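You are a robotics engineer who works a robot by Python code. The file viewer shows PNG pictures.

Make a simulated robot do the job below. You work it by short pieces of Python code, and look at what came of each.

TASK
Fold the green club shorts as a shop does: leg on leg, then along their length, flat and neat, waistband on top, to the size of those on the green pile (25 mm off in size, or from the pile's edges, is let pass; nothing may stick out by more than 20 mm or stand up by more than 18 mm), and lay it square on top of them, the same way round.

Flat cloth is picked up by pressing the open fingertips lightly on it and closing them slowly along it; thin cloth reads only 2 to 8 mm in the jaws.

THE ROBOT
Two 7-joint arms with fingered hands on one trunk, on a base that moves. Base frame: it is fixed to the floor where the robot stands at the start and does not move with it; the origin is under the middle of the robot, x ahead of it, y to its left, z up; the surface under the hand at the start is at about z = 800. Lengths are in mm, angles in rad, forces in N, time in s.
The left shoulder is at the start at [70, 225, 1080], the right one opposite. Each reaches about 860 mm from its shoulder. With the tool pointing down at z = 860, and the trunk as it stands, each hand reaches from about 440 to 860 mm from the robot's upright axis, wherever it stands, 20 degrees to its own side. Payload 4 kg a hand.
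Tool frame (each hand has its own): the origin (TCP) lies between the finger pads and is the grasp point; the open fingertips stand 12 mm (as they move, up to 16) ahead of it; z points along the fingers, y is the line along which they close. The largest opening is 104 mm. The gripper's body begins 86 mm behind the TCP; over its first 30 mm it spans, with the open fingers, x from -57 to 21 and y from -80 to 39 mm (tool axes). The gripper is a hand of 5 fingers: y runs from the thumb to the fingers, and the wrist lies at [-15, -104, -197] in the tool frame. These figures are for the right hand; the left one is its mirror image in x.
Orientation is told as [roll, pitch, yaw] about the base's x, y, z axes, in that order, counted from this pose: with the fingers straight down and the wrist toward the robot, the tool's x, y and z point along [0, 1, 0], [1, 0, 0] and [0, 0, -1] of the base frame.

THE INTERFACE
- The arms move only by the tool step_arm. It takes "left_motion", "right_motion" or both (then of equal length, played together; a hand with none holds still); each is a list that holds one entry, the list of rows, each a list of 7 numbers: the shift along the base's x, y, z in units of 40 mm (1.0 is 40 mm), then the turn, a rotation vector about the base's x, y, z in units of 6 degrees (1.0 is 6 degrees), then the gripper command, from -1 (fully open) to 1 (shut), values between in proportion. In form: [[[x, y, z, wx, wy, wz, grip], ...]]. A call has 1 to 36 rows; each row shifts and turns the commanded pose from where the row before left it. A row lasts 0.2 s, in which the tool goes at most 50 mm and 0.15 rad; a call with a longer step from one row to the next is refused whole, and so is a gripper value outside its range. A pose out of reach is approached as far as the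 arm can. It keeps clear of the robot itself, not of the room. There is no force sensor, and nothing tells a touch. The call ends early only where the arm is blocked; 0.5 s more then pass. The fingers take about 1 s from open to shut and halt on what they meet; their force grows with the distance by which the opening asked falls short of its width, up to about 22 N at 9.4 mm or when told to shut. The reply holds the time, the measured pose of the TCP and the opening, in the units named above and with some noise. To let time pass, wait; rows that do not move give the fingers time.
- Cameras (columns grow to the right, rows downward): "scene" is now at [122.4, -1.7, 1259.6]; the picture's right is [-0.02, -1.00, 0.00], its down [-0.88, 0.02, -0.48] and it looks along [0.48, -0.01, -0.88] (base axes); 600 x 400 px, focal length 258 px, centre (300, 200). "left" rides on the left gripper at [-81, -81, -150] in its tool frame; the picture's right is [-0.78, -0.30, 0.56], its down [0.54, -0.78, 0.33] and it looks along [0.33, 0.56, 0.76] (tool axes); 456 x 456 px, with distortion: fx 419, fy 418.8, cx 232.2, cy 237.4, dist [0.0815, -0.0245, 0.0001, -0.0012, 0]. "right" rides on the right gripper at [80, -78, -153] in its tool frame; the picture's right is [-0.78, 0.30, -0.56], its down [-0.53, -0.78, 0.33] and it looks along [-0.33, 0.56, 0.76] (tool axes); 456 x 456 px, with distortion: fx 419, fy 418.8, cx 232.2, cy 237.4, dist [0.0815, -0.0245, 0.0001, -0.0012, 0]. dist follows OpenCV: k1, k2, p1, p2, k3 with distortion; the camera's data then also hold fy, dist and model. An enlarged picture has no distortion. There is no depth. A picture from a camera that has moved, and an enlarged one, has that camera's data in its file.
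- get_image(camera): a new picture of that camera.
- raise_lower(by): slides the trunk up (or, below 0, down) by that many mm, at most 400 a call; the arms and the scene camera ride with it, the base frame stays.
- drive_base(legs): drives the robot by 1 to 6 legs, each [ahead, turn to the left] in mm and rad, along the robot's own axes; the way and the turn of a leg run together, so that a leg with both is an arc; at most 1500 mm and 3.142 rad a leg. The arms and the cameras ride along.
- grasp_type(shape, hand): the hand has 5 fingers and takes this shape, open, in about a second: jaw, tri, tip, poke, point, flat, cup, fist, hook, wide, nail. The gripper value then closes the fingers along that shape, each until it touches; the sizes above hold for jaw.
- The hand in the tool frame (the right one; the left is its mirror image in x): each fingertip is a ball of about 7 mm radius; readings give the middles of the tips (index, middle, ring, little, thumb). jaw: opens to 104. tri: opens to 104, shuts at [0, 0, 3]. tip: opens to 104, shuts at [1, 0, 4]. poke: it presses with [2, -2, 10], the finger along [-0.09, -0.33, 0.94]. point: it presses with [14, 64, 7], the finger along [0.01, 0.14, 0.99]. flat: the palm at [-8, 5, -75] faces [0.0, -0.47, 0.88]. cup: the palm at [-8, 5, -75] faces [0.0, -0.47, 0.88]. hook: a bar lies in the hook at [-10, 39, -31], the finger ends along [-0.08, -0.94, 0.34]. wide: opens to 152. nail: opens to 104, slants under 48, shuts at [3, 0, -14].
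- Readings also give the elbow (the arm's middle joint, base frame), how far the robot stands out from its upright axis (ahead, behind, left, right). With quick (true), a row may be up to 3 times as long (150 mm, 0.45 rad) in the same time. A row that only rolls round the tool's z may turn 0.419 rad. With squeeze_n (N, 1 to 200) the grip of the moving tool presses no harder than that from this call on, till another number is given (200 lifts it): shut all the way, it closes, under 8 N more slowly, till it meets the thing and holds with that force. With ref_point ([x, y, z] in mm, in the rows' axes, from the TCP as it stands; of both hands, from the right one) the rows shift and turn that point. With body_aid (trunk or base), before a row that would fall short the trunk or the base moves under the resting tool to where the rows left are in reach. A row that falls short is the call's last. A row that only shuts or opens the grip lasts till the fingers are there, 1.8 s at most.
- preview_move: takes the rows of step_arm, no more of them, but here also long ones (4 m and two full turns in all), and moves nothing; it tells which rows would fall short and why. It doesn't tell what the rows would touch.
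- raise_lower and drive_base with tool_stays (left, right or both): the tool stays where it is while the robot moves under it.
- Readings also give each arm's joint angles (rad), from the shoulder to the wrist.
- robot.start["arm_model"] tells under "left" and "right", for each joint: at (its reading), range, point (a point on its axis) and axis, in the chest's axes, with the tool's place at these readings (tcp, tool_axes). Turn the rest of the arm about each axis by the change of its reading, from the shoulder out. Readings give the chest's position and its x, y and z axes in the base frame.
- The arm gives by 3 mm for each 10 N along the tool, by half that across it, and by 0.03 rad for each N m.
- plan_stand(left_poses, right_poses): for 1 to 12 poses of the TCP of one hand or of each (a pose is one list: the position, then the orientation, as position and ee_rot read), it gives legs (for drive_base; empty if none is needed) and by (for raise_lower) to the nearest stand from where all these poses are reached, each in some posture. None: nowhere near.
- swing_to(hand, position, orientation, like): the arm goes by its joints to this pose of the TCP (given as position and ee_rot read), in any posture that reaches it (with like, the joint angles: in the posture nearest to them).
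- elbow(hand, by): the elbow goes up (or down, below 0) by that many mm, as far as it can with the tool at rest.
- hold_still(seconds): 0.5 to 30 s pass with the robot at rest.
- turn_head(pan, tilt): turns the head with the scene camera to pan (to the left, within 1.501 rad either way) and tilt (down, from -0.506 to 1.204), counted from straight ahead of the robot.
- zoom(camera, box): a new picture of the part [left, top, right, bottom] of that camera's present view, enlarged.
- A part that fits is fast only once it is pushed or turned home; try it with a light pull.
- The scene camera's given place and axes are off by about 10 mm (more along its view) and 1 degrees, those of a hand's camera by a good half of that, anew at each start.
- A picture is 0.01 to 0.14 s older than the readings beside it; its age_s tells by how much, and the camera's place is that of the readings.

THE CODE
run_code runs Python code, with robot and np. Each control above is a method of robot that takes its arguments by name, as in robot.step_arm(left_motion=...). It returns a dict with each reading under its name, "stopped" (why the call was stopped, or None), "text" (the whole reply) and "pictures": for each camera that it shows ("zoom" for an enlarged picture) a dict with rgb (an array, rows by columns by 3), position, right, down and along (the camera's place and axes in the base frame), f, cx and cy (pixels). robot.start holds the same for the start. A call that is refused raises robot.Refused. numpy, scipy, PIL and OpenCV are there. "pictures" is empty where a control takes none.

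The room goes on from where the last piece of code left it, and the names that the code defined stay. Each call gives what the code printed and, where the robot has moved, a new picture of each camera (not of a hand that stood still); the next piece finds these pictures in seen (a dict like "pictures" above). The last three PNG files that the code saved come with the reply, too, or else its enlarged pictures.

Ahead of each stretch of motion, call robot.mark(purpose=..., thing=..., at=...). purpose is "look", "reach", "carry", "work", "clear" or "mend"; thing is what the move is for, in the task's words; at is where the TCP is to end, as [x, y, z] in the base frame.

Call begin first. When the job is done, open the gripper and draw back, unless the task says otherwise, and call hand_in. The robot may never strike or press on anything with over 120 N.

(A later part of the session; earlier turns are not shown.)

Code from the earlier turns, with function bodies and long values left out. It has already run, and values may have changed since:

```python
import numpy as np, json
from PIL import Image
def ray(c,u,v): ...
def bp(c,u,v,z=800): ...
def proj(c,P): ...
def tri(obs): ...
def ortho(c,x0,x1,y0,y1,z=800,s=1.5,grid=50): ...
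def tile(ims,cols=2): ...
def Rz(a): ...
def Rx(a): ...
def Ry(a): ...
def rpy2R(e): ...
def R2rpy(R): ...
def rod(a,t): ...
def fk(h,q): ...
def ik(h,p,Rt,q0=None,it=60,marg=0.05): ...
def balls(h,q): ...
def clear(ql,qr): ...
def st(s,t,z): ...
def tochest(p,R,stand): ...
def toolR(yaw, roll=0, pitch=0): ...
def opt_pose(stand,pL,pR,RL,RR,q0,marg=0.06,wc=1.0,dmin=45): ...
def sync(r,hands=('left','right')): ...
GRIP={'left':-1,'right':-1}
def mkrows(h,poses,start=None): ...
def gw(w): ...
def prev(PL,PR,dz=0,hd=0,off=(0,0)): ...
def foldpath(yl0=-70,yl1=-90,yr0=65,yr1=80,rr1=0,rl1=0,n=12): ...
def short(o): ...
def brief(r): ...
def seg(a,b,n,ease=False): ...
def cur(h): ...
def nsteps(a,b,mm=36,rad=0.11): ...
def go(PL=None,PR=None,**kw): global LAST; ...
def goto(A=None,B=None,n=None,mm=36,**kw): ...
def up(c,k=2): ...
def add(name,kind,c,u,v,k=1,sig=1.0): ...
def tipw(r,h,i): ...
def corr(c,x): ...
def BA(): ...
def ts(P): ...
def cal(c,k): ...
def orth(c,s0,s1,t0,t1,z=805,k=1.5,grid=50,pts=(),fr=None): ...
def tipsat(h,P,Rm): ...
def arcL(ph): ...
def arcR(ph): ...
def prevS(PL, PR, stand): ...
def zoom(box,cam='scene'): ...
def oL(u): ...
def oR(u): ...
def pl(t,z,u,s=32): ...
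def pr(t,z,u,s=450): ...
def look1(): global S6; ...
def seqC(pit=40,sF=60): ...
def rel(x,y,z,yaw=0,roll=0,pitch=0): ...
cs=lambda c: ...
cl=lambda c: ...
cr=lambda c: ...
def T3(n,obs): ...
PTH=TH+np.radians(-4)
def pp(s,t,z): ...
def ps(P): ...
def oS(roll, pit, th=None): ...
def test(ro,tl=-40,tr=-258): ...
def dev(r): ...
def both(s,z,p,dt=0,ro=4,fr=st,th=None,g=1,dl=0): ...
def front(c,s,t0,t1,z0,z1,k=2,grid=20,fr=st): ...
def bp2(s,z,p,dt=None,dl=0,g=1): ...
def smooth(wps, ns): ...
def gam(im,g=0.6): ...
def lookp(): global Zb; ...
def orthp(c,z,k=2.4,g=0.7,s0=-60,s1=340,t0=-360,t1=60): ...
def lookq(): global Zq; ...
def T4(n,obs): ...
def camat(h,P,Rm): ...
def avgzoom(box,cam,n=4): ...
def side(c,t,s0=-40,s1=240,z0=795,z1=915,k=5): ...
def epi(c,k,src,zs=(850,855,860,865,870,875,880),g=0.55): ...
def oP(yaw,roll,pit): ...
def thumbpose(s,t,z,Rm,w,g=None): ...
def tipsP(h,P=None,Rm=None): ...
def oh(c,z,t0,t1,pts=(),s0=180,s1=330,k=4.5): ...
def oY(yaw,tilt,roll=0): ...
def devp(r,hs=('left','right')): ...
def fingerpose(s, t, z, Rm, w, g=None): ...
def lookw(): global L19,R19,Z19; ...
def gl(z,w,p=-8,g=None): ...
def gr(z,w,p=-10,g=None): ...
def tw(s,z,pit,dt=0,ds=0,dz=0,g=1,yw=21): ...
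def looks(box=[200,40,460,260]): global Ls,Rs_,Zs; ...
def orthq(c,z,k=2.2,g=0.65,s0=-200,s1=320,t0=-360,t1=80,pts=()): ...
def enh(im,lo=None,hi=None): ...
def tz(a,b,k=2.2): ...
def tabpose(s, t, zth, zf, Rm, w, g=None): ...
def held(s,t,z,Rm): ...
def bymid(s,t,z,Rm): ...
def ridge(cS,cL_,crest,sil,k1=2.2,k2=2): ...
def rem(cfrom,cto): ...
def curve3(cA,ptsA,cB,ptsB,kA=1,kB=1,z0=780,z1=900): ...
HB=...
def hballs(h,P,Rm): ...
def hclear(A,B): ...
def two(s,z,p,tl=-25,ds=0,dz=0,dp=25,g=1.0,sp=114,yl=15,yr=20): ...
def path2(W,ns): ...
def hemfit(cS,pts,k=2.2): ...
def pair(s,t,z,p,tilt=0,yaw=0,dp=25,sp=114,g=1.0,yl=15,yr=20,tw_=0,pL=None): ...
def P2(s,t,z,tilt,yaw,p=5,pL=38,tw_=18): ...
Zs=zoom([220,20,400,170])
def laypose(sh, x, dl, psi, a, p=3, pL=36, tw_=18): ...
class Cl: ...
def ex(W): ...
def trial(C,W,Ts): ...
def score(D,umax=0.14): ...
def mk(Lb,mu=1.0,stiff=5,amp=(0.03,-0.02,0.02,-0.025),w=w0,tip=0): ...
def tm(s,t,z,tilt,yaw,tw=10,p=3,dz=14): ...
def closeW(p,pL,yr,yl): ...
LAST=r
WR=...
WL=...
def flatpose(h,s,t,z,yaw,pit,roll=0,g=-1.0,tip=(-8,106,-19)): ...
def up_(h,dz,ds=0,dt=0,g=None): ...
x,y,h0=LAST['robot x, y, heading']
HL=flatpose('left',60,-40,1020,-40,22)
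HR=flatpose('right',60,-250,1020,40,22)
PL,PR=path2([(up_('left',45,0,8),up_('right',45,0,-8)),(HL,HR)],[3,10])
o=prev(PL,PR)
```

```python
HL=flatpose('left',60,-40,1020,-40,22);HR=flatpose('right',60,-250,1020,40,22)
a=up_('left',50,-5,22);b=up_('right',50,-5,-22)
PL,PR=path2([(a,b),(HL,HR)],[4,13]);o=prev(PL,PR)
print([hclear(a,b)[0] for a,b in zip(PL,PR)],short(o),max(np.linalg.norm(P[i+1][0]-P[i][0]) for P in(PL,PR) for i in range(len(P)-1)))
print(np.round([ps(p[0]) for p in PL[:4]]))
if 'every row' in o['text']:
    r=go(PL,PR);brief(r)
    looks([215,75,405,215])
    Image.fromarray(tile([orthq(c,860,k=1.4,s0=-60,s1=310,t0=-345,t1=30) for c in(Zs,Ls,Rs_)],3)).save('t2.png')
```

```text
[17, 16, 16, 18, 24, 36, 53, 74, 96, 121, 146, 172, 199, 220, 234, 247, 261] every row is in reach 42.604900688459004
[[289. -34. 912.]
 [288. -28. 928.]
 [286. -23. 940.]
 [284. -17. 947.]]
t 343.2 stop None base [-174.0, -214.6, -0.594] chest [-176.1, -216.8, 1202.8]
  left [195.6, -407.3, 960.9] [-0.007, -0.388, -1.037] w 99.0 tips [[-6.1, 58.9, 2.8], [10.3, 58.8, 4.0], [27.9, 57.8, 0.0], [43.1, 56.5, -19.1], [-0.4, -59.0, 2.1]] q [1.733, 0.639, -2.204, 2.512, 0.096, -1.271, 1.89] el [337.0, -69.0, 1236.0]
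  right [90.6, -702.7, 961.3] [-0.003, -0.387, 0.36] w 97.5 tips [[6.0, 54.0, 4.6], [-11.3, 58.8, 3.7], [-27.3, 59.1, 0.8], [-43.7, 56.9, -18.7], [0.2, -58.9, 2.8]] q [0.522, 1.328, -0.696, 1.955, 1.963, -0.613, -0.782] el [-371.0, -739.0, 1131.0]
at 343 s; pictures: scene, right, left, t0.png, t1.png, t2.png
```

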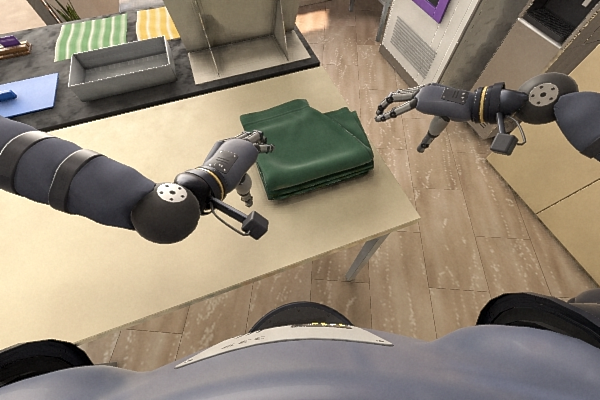

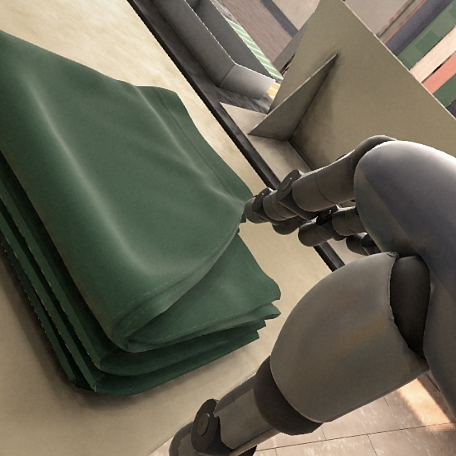

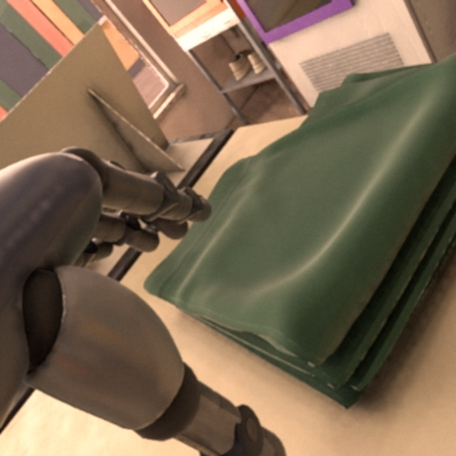

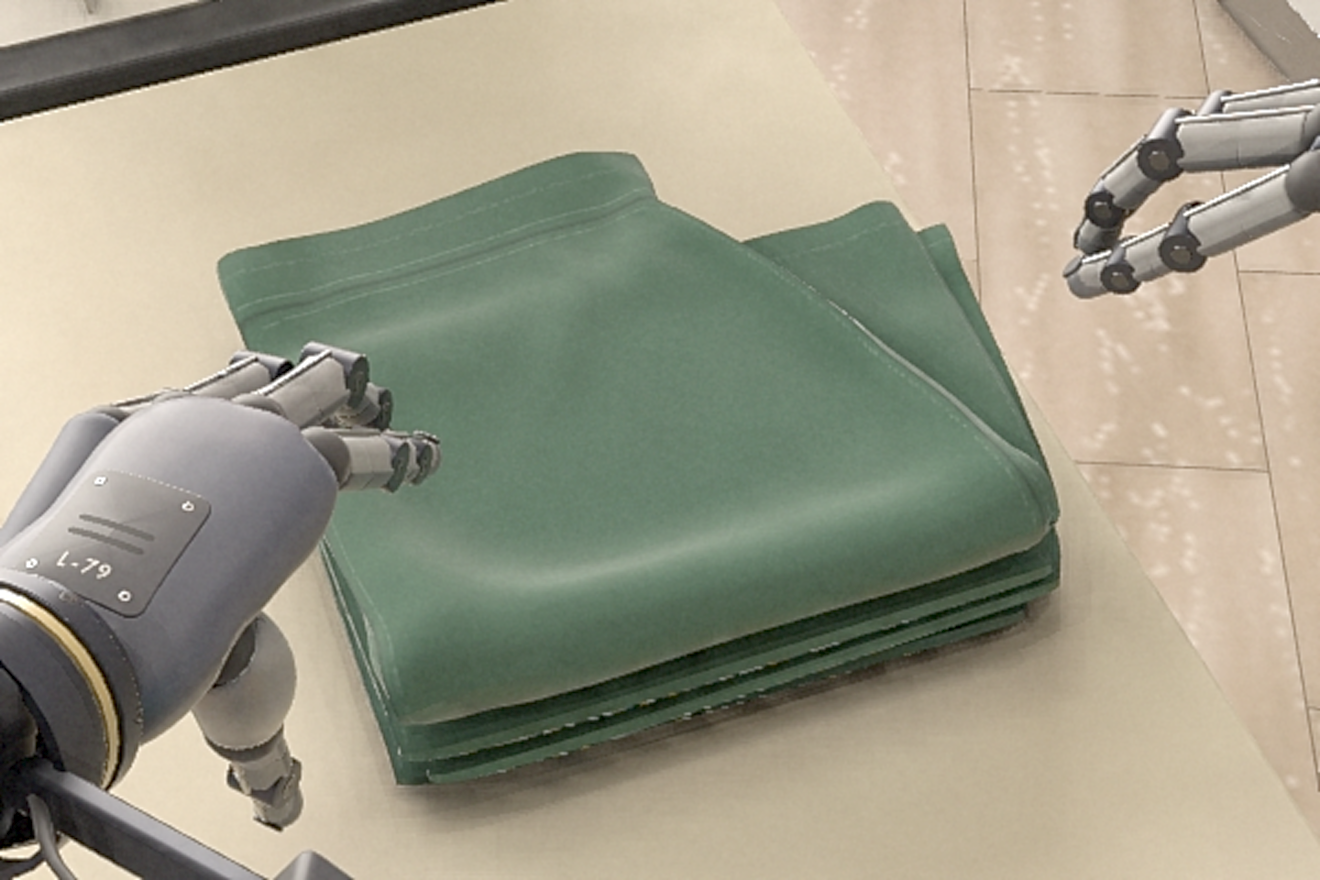

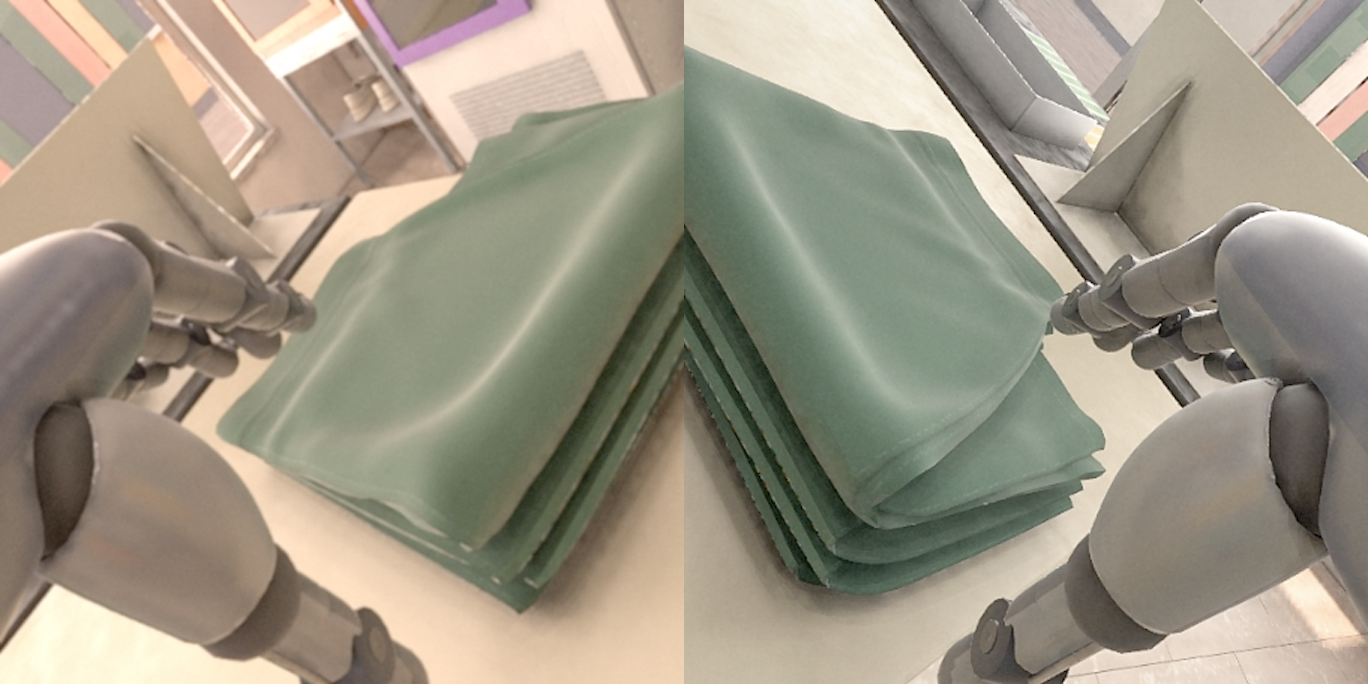

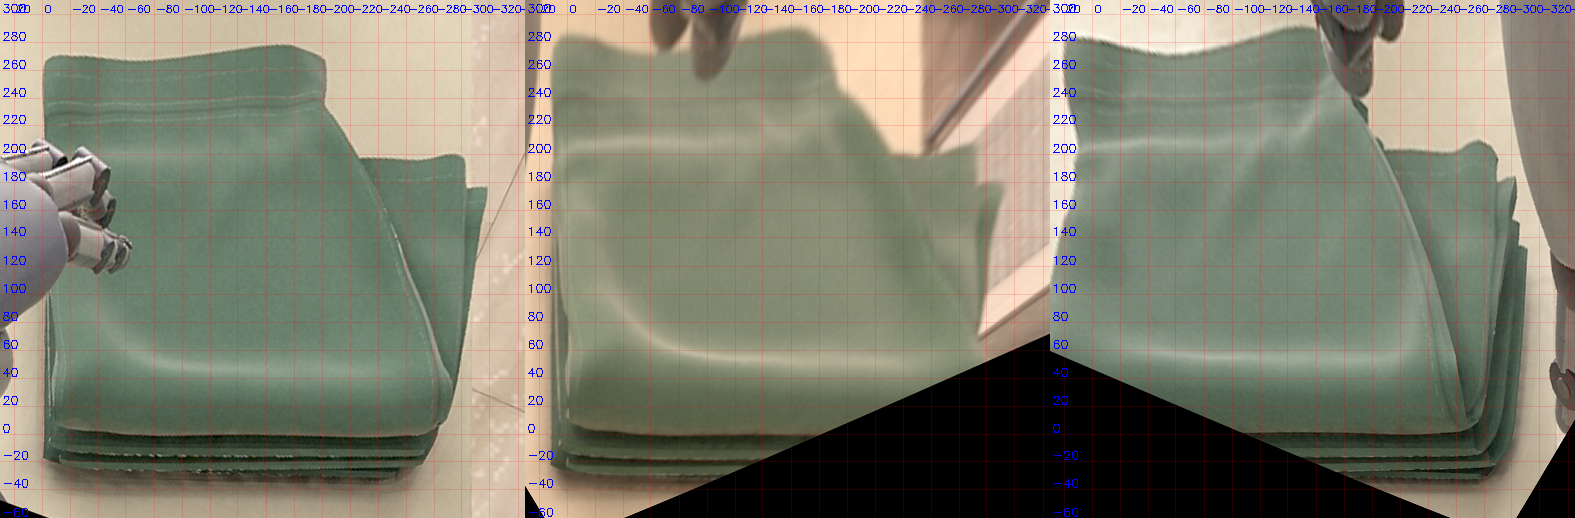

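```python
ZR=avgzoom([70,190,290,410],'right',8);ZL=avgzoom([140,200,380,440],'left',8)
ZS=avgzoom([300,105,390,185],'scene',8);ZS2=avgzoom([235,140,325,210],'scene',8)
Image.fromarray(gam(tile([up(ZR,2),up(ZL,2)]),0.55)).save('t0.png')
Image.fromarray(gam(up(ZS,2.2),0.6)).save('t1.png');Image.fromarray(gam(up(ZS2,2.2),0.6)).save('t2.png')
for c in(Zs,Ls,Rs_):print(np.round(ps(np.array(c['position']))))
```

```text
[-312.   30. 1383.]
[-169.   34. 1073.]
[-164. -323. 1073.]
at 346 s; pictures: t0.png, t1.png, t2.png
```

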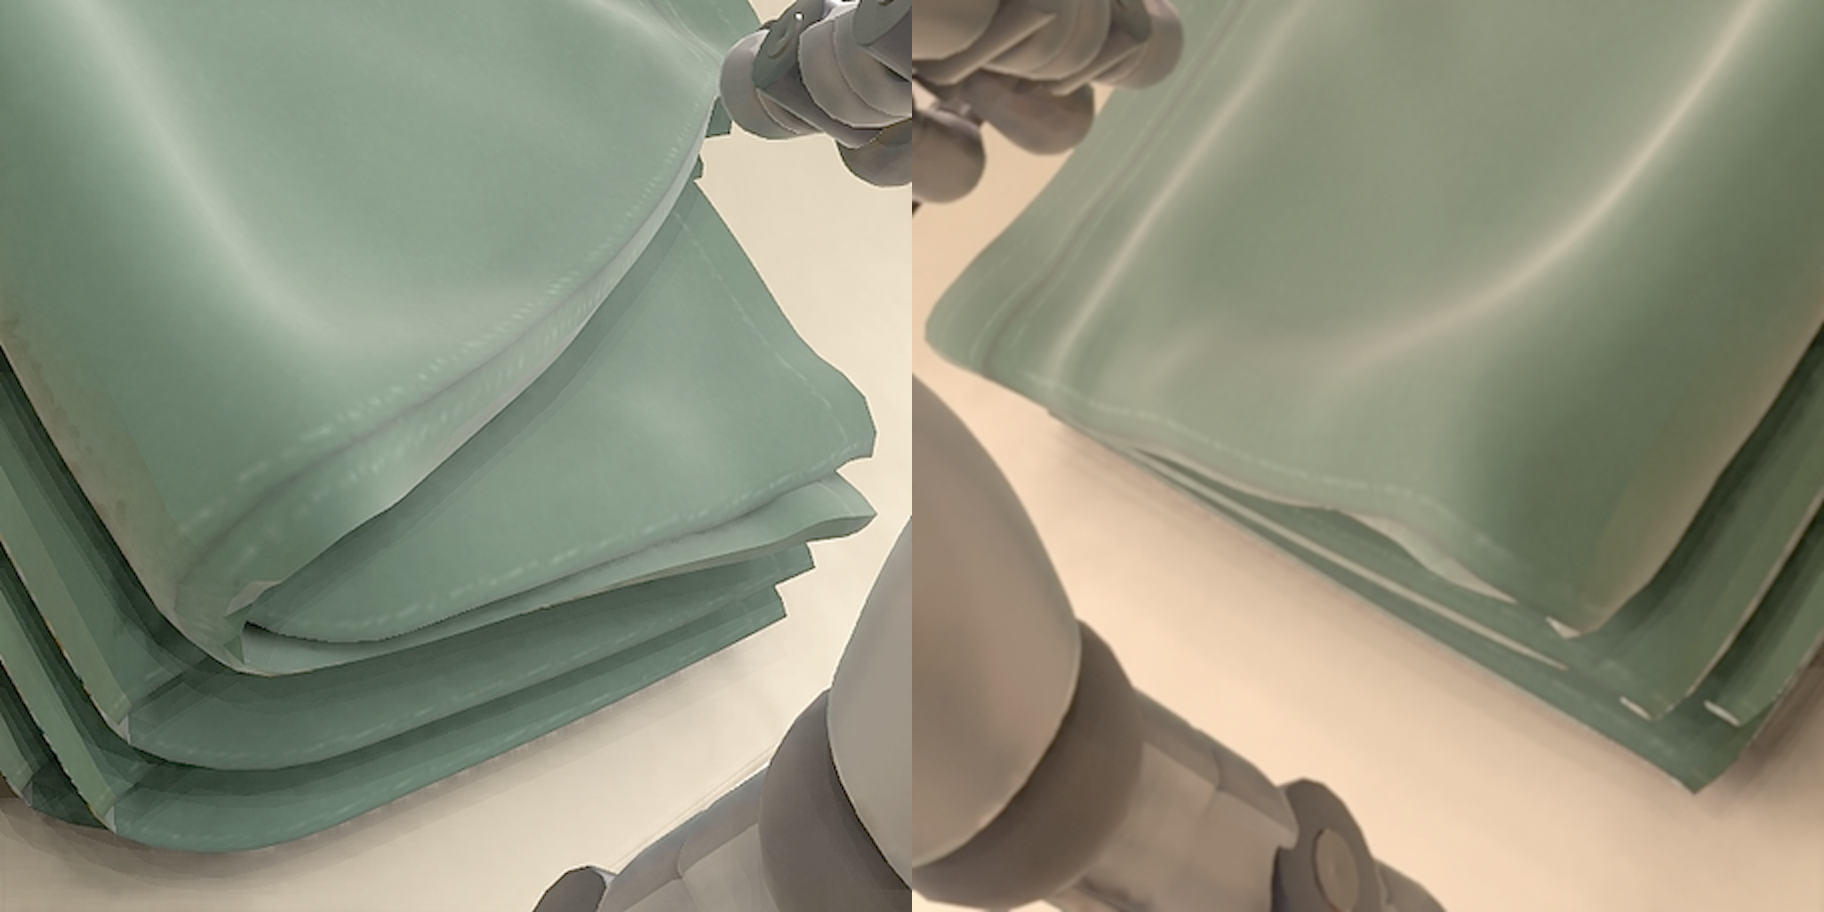

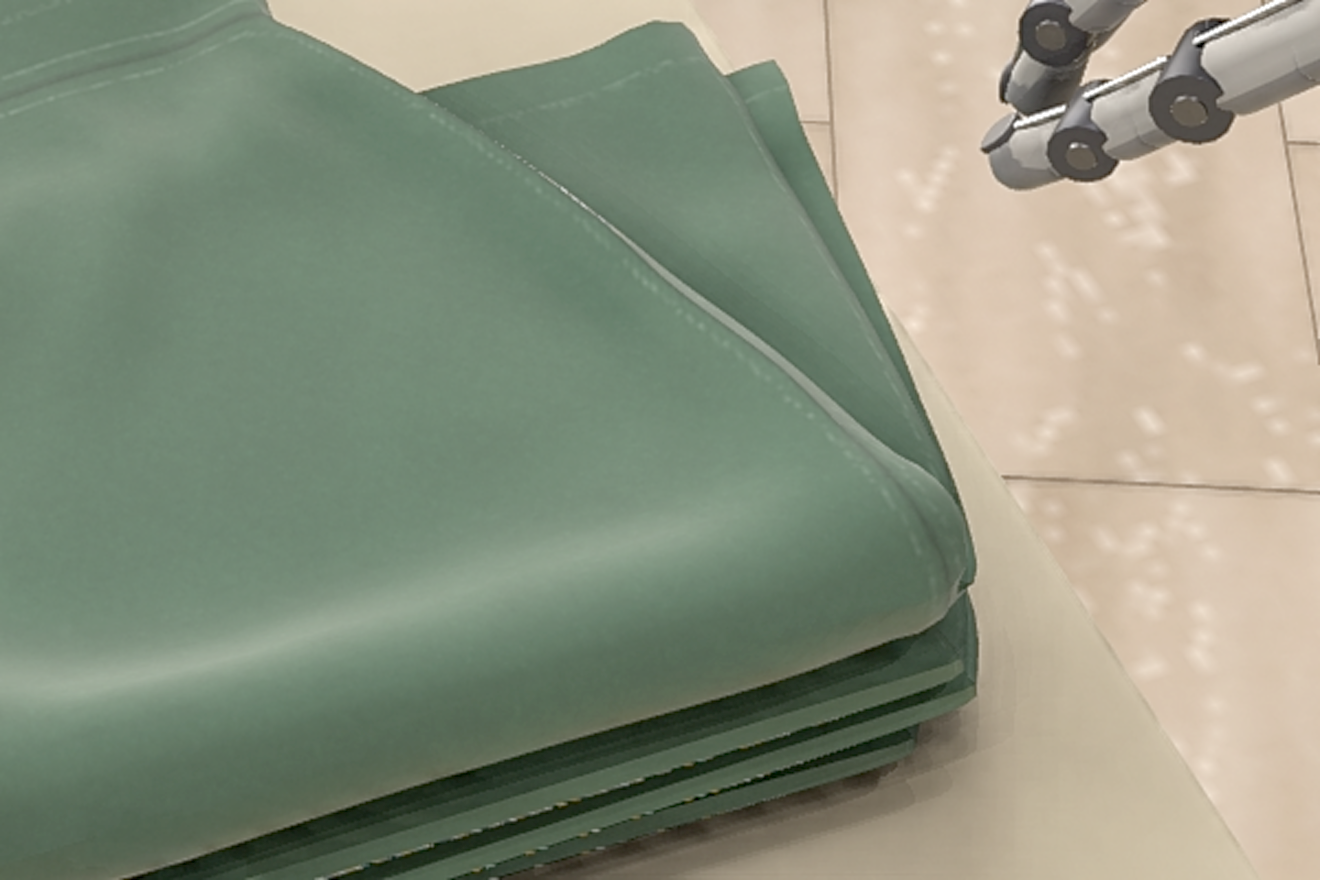

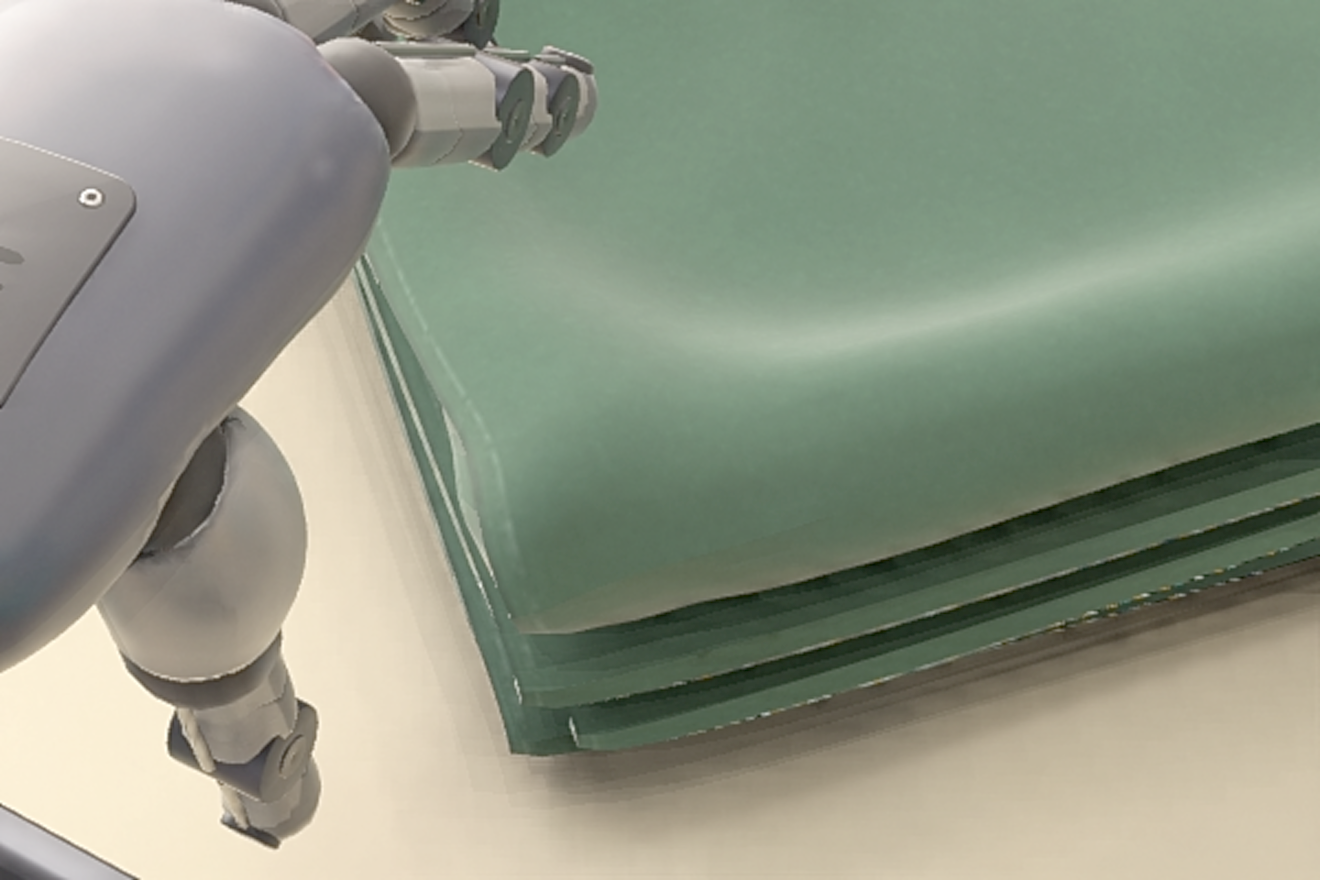

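```python
def T2(n,a,b,cA,cB,kA=2.2,kB=2):
    P,e=tri([(cA,a[0]/kA,a[1]/kA),(cB,b[0]/kB,b[1]/kB)]);print(n,np.round(ps(P)),[x.tolist() for x in e])
T2('outer corner',(775,61),(877,514),ZS,ZR);T2('inner corner',(683,23),(876,432),ZS,ZR)
T2('pile top nearR',(961,663),(130,718),ZS,ZR);T2('pile 2 nearR',(975,688),(115,815),ZS,ZR)
T2('pile top nearL',(517,688),(1622-912,700),ZS2,ZL);T2('pile 2 nearL',(572,722),(1708-912,703),ZS2,ZL);T2('pile 3 nearL',(512,752),(1696-912,792),ZS2,ZL)
print('right seam');_=curve3(ZS,[(440,115),(600,230),(700,322),(800,410),(850,455),(880,485),(905,518),(925,555),(935,590)],ZR,[(715,70),(700,105),(645,195),(560,283),(470,350),(390,390),(320,433),(255,470),(215,505),(185,530),(175,580)],2.2,2,840,900)
print('left seam');_=curve3(ZL,[(138,385),(238,420),(338,460),(438,487),(508,498),(568,540)],ZS2,[(330,130),(385,240),(425,330),(470,405),(492,445),(503,510),(515,610)],2,2.2,840,900)
```

```text
outer corner [ 157. -304.  878.] [[-1.0, 3.1], [4.0, -0.6]]
inner corner [ 177. -289.  878.] [[-1.0, 3.3], [4.1, -0.6]]
pile top nearR [ -10. -274.  858.] [[-0.1, -1.0], [-1.6, 0.7]]
pile 2 nearR [  -9. -283.  842.] [[-0.1, -0.9], [-1.5, 0.7]]
pile top nearL [  6.  -1. 846.] [[-12.0, -0.7], [11.5, -9.4]]
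pile 2 nearL [ 17. -13. 810.] [[-10.4, -2.4], [11.1, -6.1]]
pile 3 nearL [ 25.  -0. 790.] [[-10.4, -0.7], [9.5, -7.6]]
right seam
0.2 [ 157. -213.  893.]
0.4 [ 109. -233.  893.]
0.4 [  76. -243.  892.]
0.1 [  42. -251.  896.]
0.3 [  25. -254.  898.]
0.3 [  15. -256.  898.]
0.3 [   5. -258.  898.]
0.4 [  -3. -259.  894.]
0.4 [  -9. -260.  888.]
left seam
67.5 [133.   9. 900.]
22.7 [118.   4. 883.]
10.0 [138.  -6. 840.]
6.1 [103. -10. 840.]
2.2 [ 82. -15. 840.]
12.9 [ 61. -12. 840.]
at 346 s; pictures: none, as the robot has not moved
```

```python
Ls0,Rs0=avgzoom([0,0,456,456],'left',6),avgzoom([0,0,456,456],'right',6);ZR0,ZL0=ZR,ZL
robot.mark(purpose='reach',thing='fold of the green club shorts',at=[float(x) for x in flatpose('right',45,-205,868,45,22)[0]])
r=robot.grasp_type(shape='flat',hand='left');r=robot.grasp_type(shape='flat',hand='right');LAST=r;brief(r)
print(r['text'][:1500])
looks([130,40,490,280])
print(HB)
```

```text
t 350.6 stop None base [-174.0, -214.6, -0.594] chest [-175.5, -216.9, 1202.6]
  left [196.6, -407.2, 960.0] [-0.007, -0.384, -1.037] w 0.0 tips [[-11.1, 96.4, -23.2], [10.9, 106.5, -18.8], [32.8, 98.4, -24.7], [54.7, 76.4, -36.7], [-40.4, 57.2, -46.8]] q [1.737, 0.639, -2.208, 2.51, 0.098, -1.267, 1.892] el [337.0, -69.0, 1236.0]
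  right [91.2, -703.3, 961.2] [0.002, -0.384, 0.356] w 0.0 tips [[11.4, 92.2, -19.0], [-10.4, 103.4, -16.6], [-32.1, 95.0, -19.9], [-53.5, 72.5, -32.3], [45.8, 54.6, -46.2]] q [0.525, 1.325, -0.698, 1.951, 1.962, -0.62, -0.775] el [-371.0, -739.0, 1130.0]
clock: 350.6
left_position: [196.6, -407.2, 960.0]
left_ee_rot: [-0.007, -0.384, -1.037]
left_gripper_width: 0.0
left_shape: flat
left_fingertips: [[-11.1, 96.4, -23.2], [10.9, 106.5, -18.8], [32.8, 98.4, -24.7], [54.7, 76.4, -36.7], [-40.4, 57.2, -46.8]]
left_joint angles: [1.737, 0.639, -2.208, 2.51, 0.098, -1.267, 1.892]
left_elbow: [337.0, -69.0, 1236.0]
right_position: [91.2, -703.3, 961.2]
right_ee_rot: [0.002, -0.384, 0.356]
right_gripper_width: 0.0
right_shape: flat
right_fingertips: [[11.4, 92.2, -19.0], [-10.4, 103.4, -16.6], [-32.1, 95.0, -19.9], [-53.5, 72.5, -32.3], [45.8, 54.6, -46.2]]
right_joint angles: [0.525, 1.325, -0.698, 1.951, 1.962, -0.62, -0.775]
right_elbow: [-371.0, -739.0, 1130.0]
trunk travel left (down, up): [-697.0, 243.0]
robot x, y, heading: [-174.0, -214.6, -0.594]
stands out: [580.0, 270.0, 490.0, 620.0]
chest position: [-175.5, -216.9, 1202.6]
chest axes: [[0.8296, -0.5584, -0.0001], [0.5584, 0.8296, 0.0001], [0.0001, -0.0001, 1.0]]
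head pan, tilt: [-0.099, 1.068]
[[  80.  -78. -153.   14.]
 [  90.  -94. -172.   30.]
 [  55. -100. -165.   14.]
 [  20.  -95. -160.   16.]
 [ -15. -104. -197.   48.]
 [ -15.  -70. -140.   40.]
 [ -15.  -25. -100.   42.]
 [ -15.   15.  -70.   38.]
 [ -12.   22.  -30.   30.]
 [ -42.   15.  -25.   16.]
 [   5.  -35.  -60.   22.]
 [   0.  -12.  -12.   14.]]
at 351 s; pictures: scene, right, left, t0.png, t1.png
```

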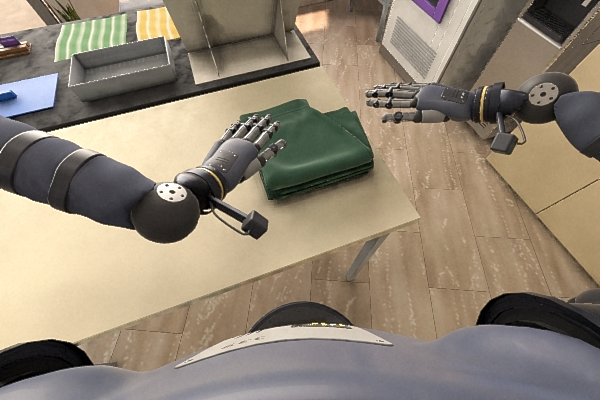

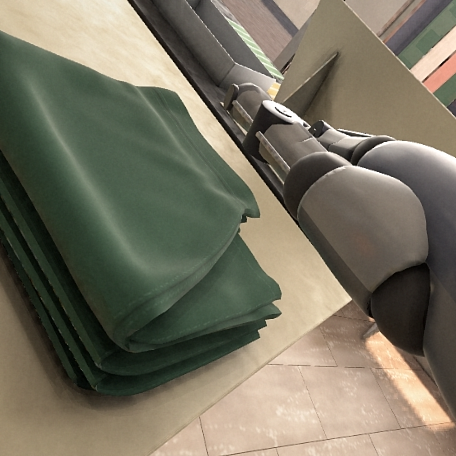

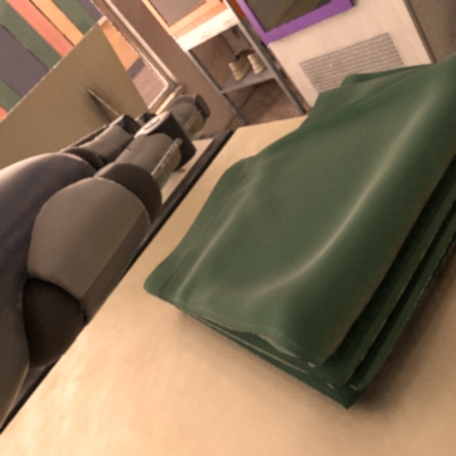

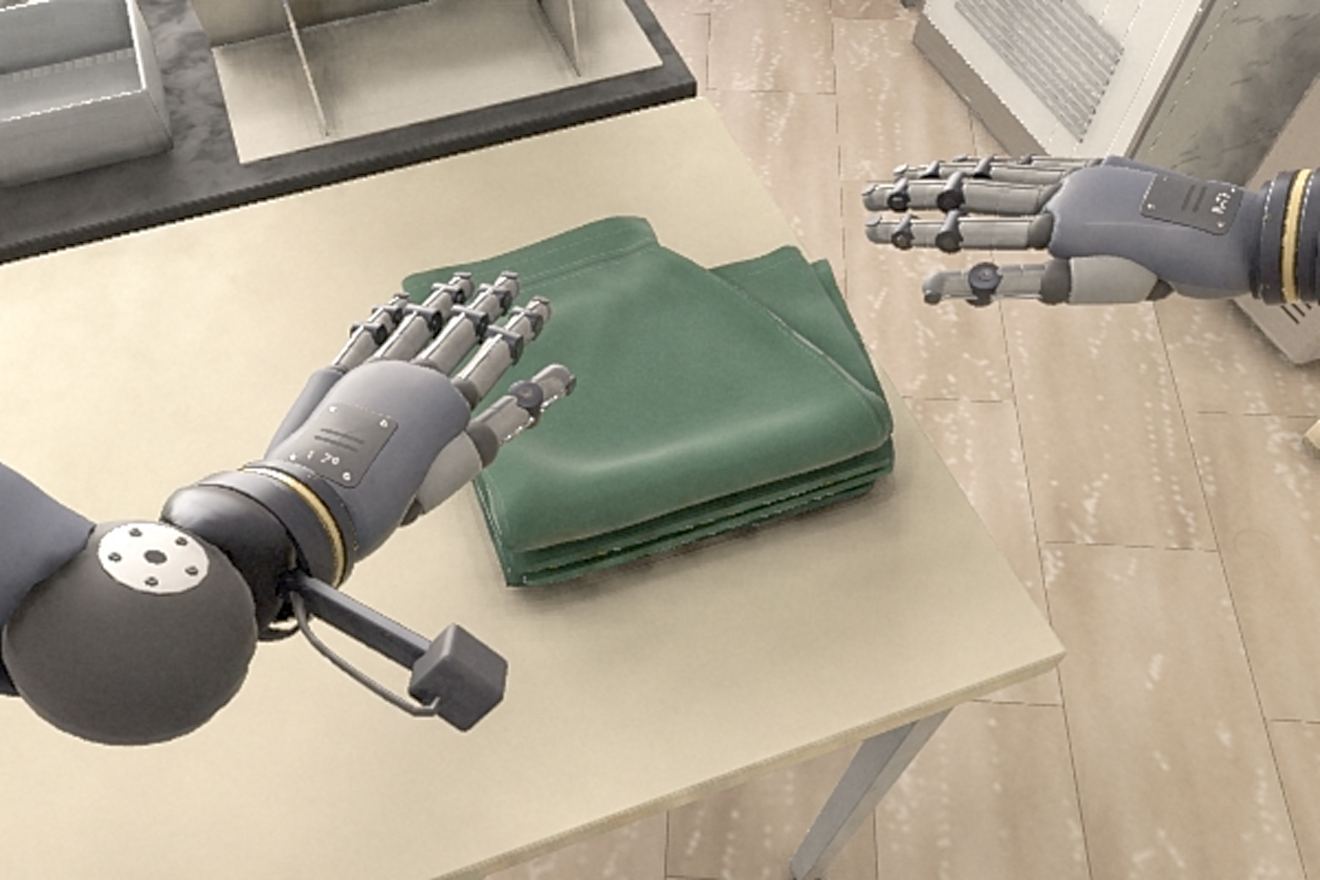

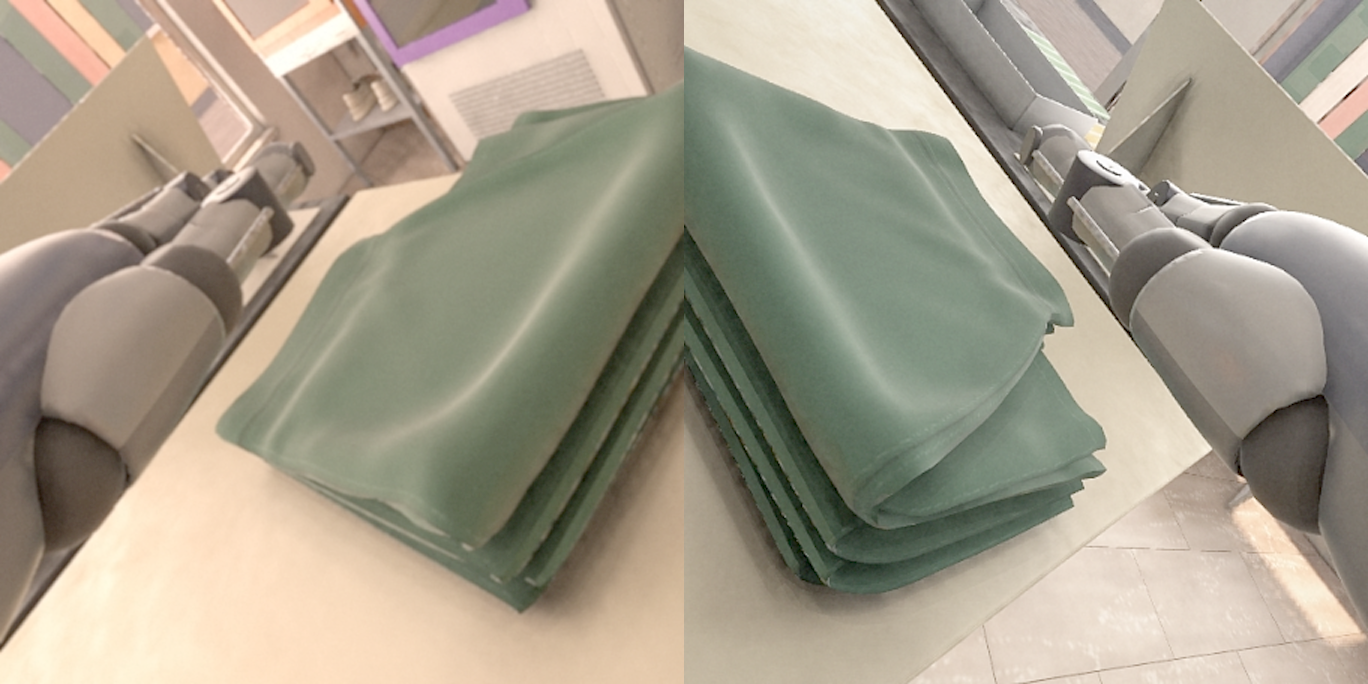

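```python
sync(LAST);GRIP['left']=-1.0;GRIP['right']=-1.0
def FP(h,s,t,z,yaw,pit=26): return flatpose(h,s,t,z,yaw,pit,tip=(-10.7,105,-17.7))
HL=FP('left',50,-82,912,-30);HR=FP('right',50,-146-14,912,30)
def ftips(h,pose): return np.round(tipsP(h,pose[0],pose[1])).tolist()
print(ftips('left',HL),ftips('right',HR))
PL,PR=path2([(HL,HR)],[7]);o=prev(PL+[FP('left',50,-82,863,-30)],PR+[FP('right',50,-160,863,30)]);print(short(o),hclear(HL,HR))
for h,p in(('left',HL),('right',HR)):print(np.round([ps(b[:3]) for b in hballs(h,p[0],p[1])[:7]]).tolist())
```

```text
[[30.0, -96.0, 913.0], [51.0, -82.0, 914.0], [53.0, -58.0, 915.0], [43.0, -27.0, 917.0], [-24.0, -98.0, 917.0]] [[28.0, -147.0, 908.0], [49.0, -160.0, 910.0], [52.0, -184.0, 910.0], [41.0, -215.0, 911.0], [-28.0, -140.0, 916.0]]
every row is in reach (90, 1, 1)
[[-189.0, -49.0, 953.0], [-214.0, -46.0, 963.0], [-198.0, -14.0, 955.0], [-175.0, 12.0, 952.0], [-179.0, 55.0, 982.0], [-130.0, 27.0, 945.0], [-80.0, -2.0, 929.0]]
[[-189.0, -193.0, 953.0], [-214.0, -196.0, 963.0], [-198.0, -228.0, 955.0], [-175.0, -254.0, 952.0], [-179.0, -297.0, 982.0], [-130.0, -269.0, 945.0], [-80.0, -240.0, 929.0]]
at 351 s; pictures: scene
```

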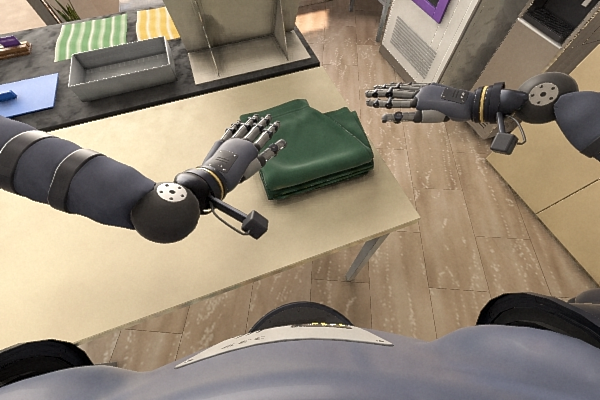

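```python
r=go(PL,PR);brief(r)
looks([190,70,450,270])
Ls1,Rs1=avgzoom([0,0,456,456],'left',6),avgzoom([0,0,456,456],'right',6)
Image.fromarray(gam(tile([up(Ls1,2),up(Rs1,2)]),0.55)).save('t1.png')
Image.fromarray(gam(tile([up(Ls0,2),up(Rs0,2)]),0.55)).save('t2.png')
```

```text
t 352.4 stop None base [-174.0, -214.6, -0.594] chest [-175.5, -217.2, 1202.2]
  left [159.9, -457.6, 851.1] [0.007, -0.448, -0.866] w 0.0 tips [[-11.6, 96.4, -23.6], [10.9, 106.5, -18.8], [32.7, 98.0, -24.9], [54.7, 76.4, -36.7], [-41.6, 56.3, -47.4]] q [1.326, 0.267, -2.213, 2.189, -0.094, -1.634, 2.044] el [305.0, -183.0, 1113.0]
  right [111.8, -596.9, 848.8] [0.004, -0.456, 0.18] w 0.0 tips [[11.5, 93.1, -20.2], [-11.4, 106.0, -20.3], [-31.8, 96.5, -24.2], [-55.6, 76.1, -37.1], [39.3, 56.1, -46.5]] q [0.145, 1.045, -0.695, 2.114, 0.756, -0.353, 0.115] el [-365.0, -697.0, 1030.0]
at 352 s; pictures: scene, right, left, t0.png, t1.png, t2.png
```

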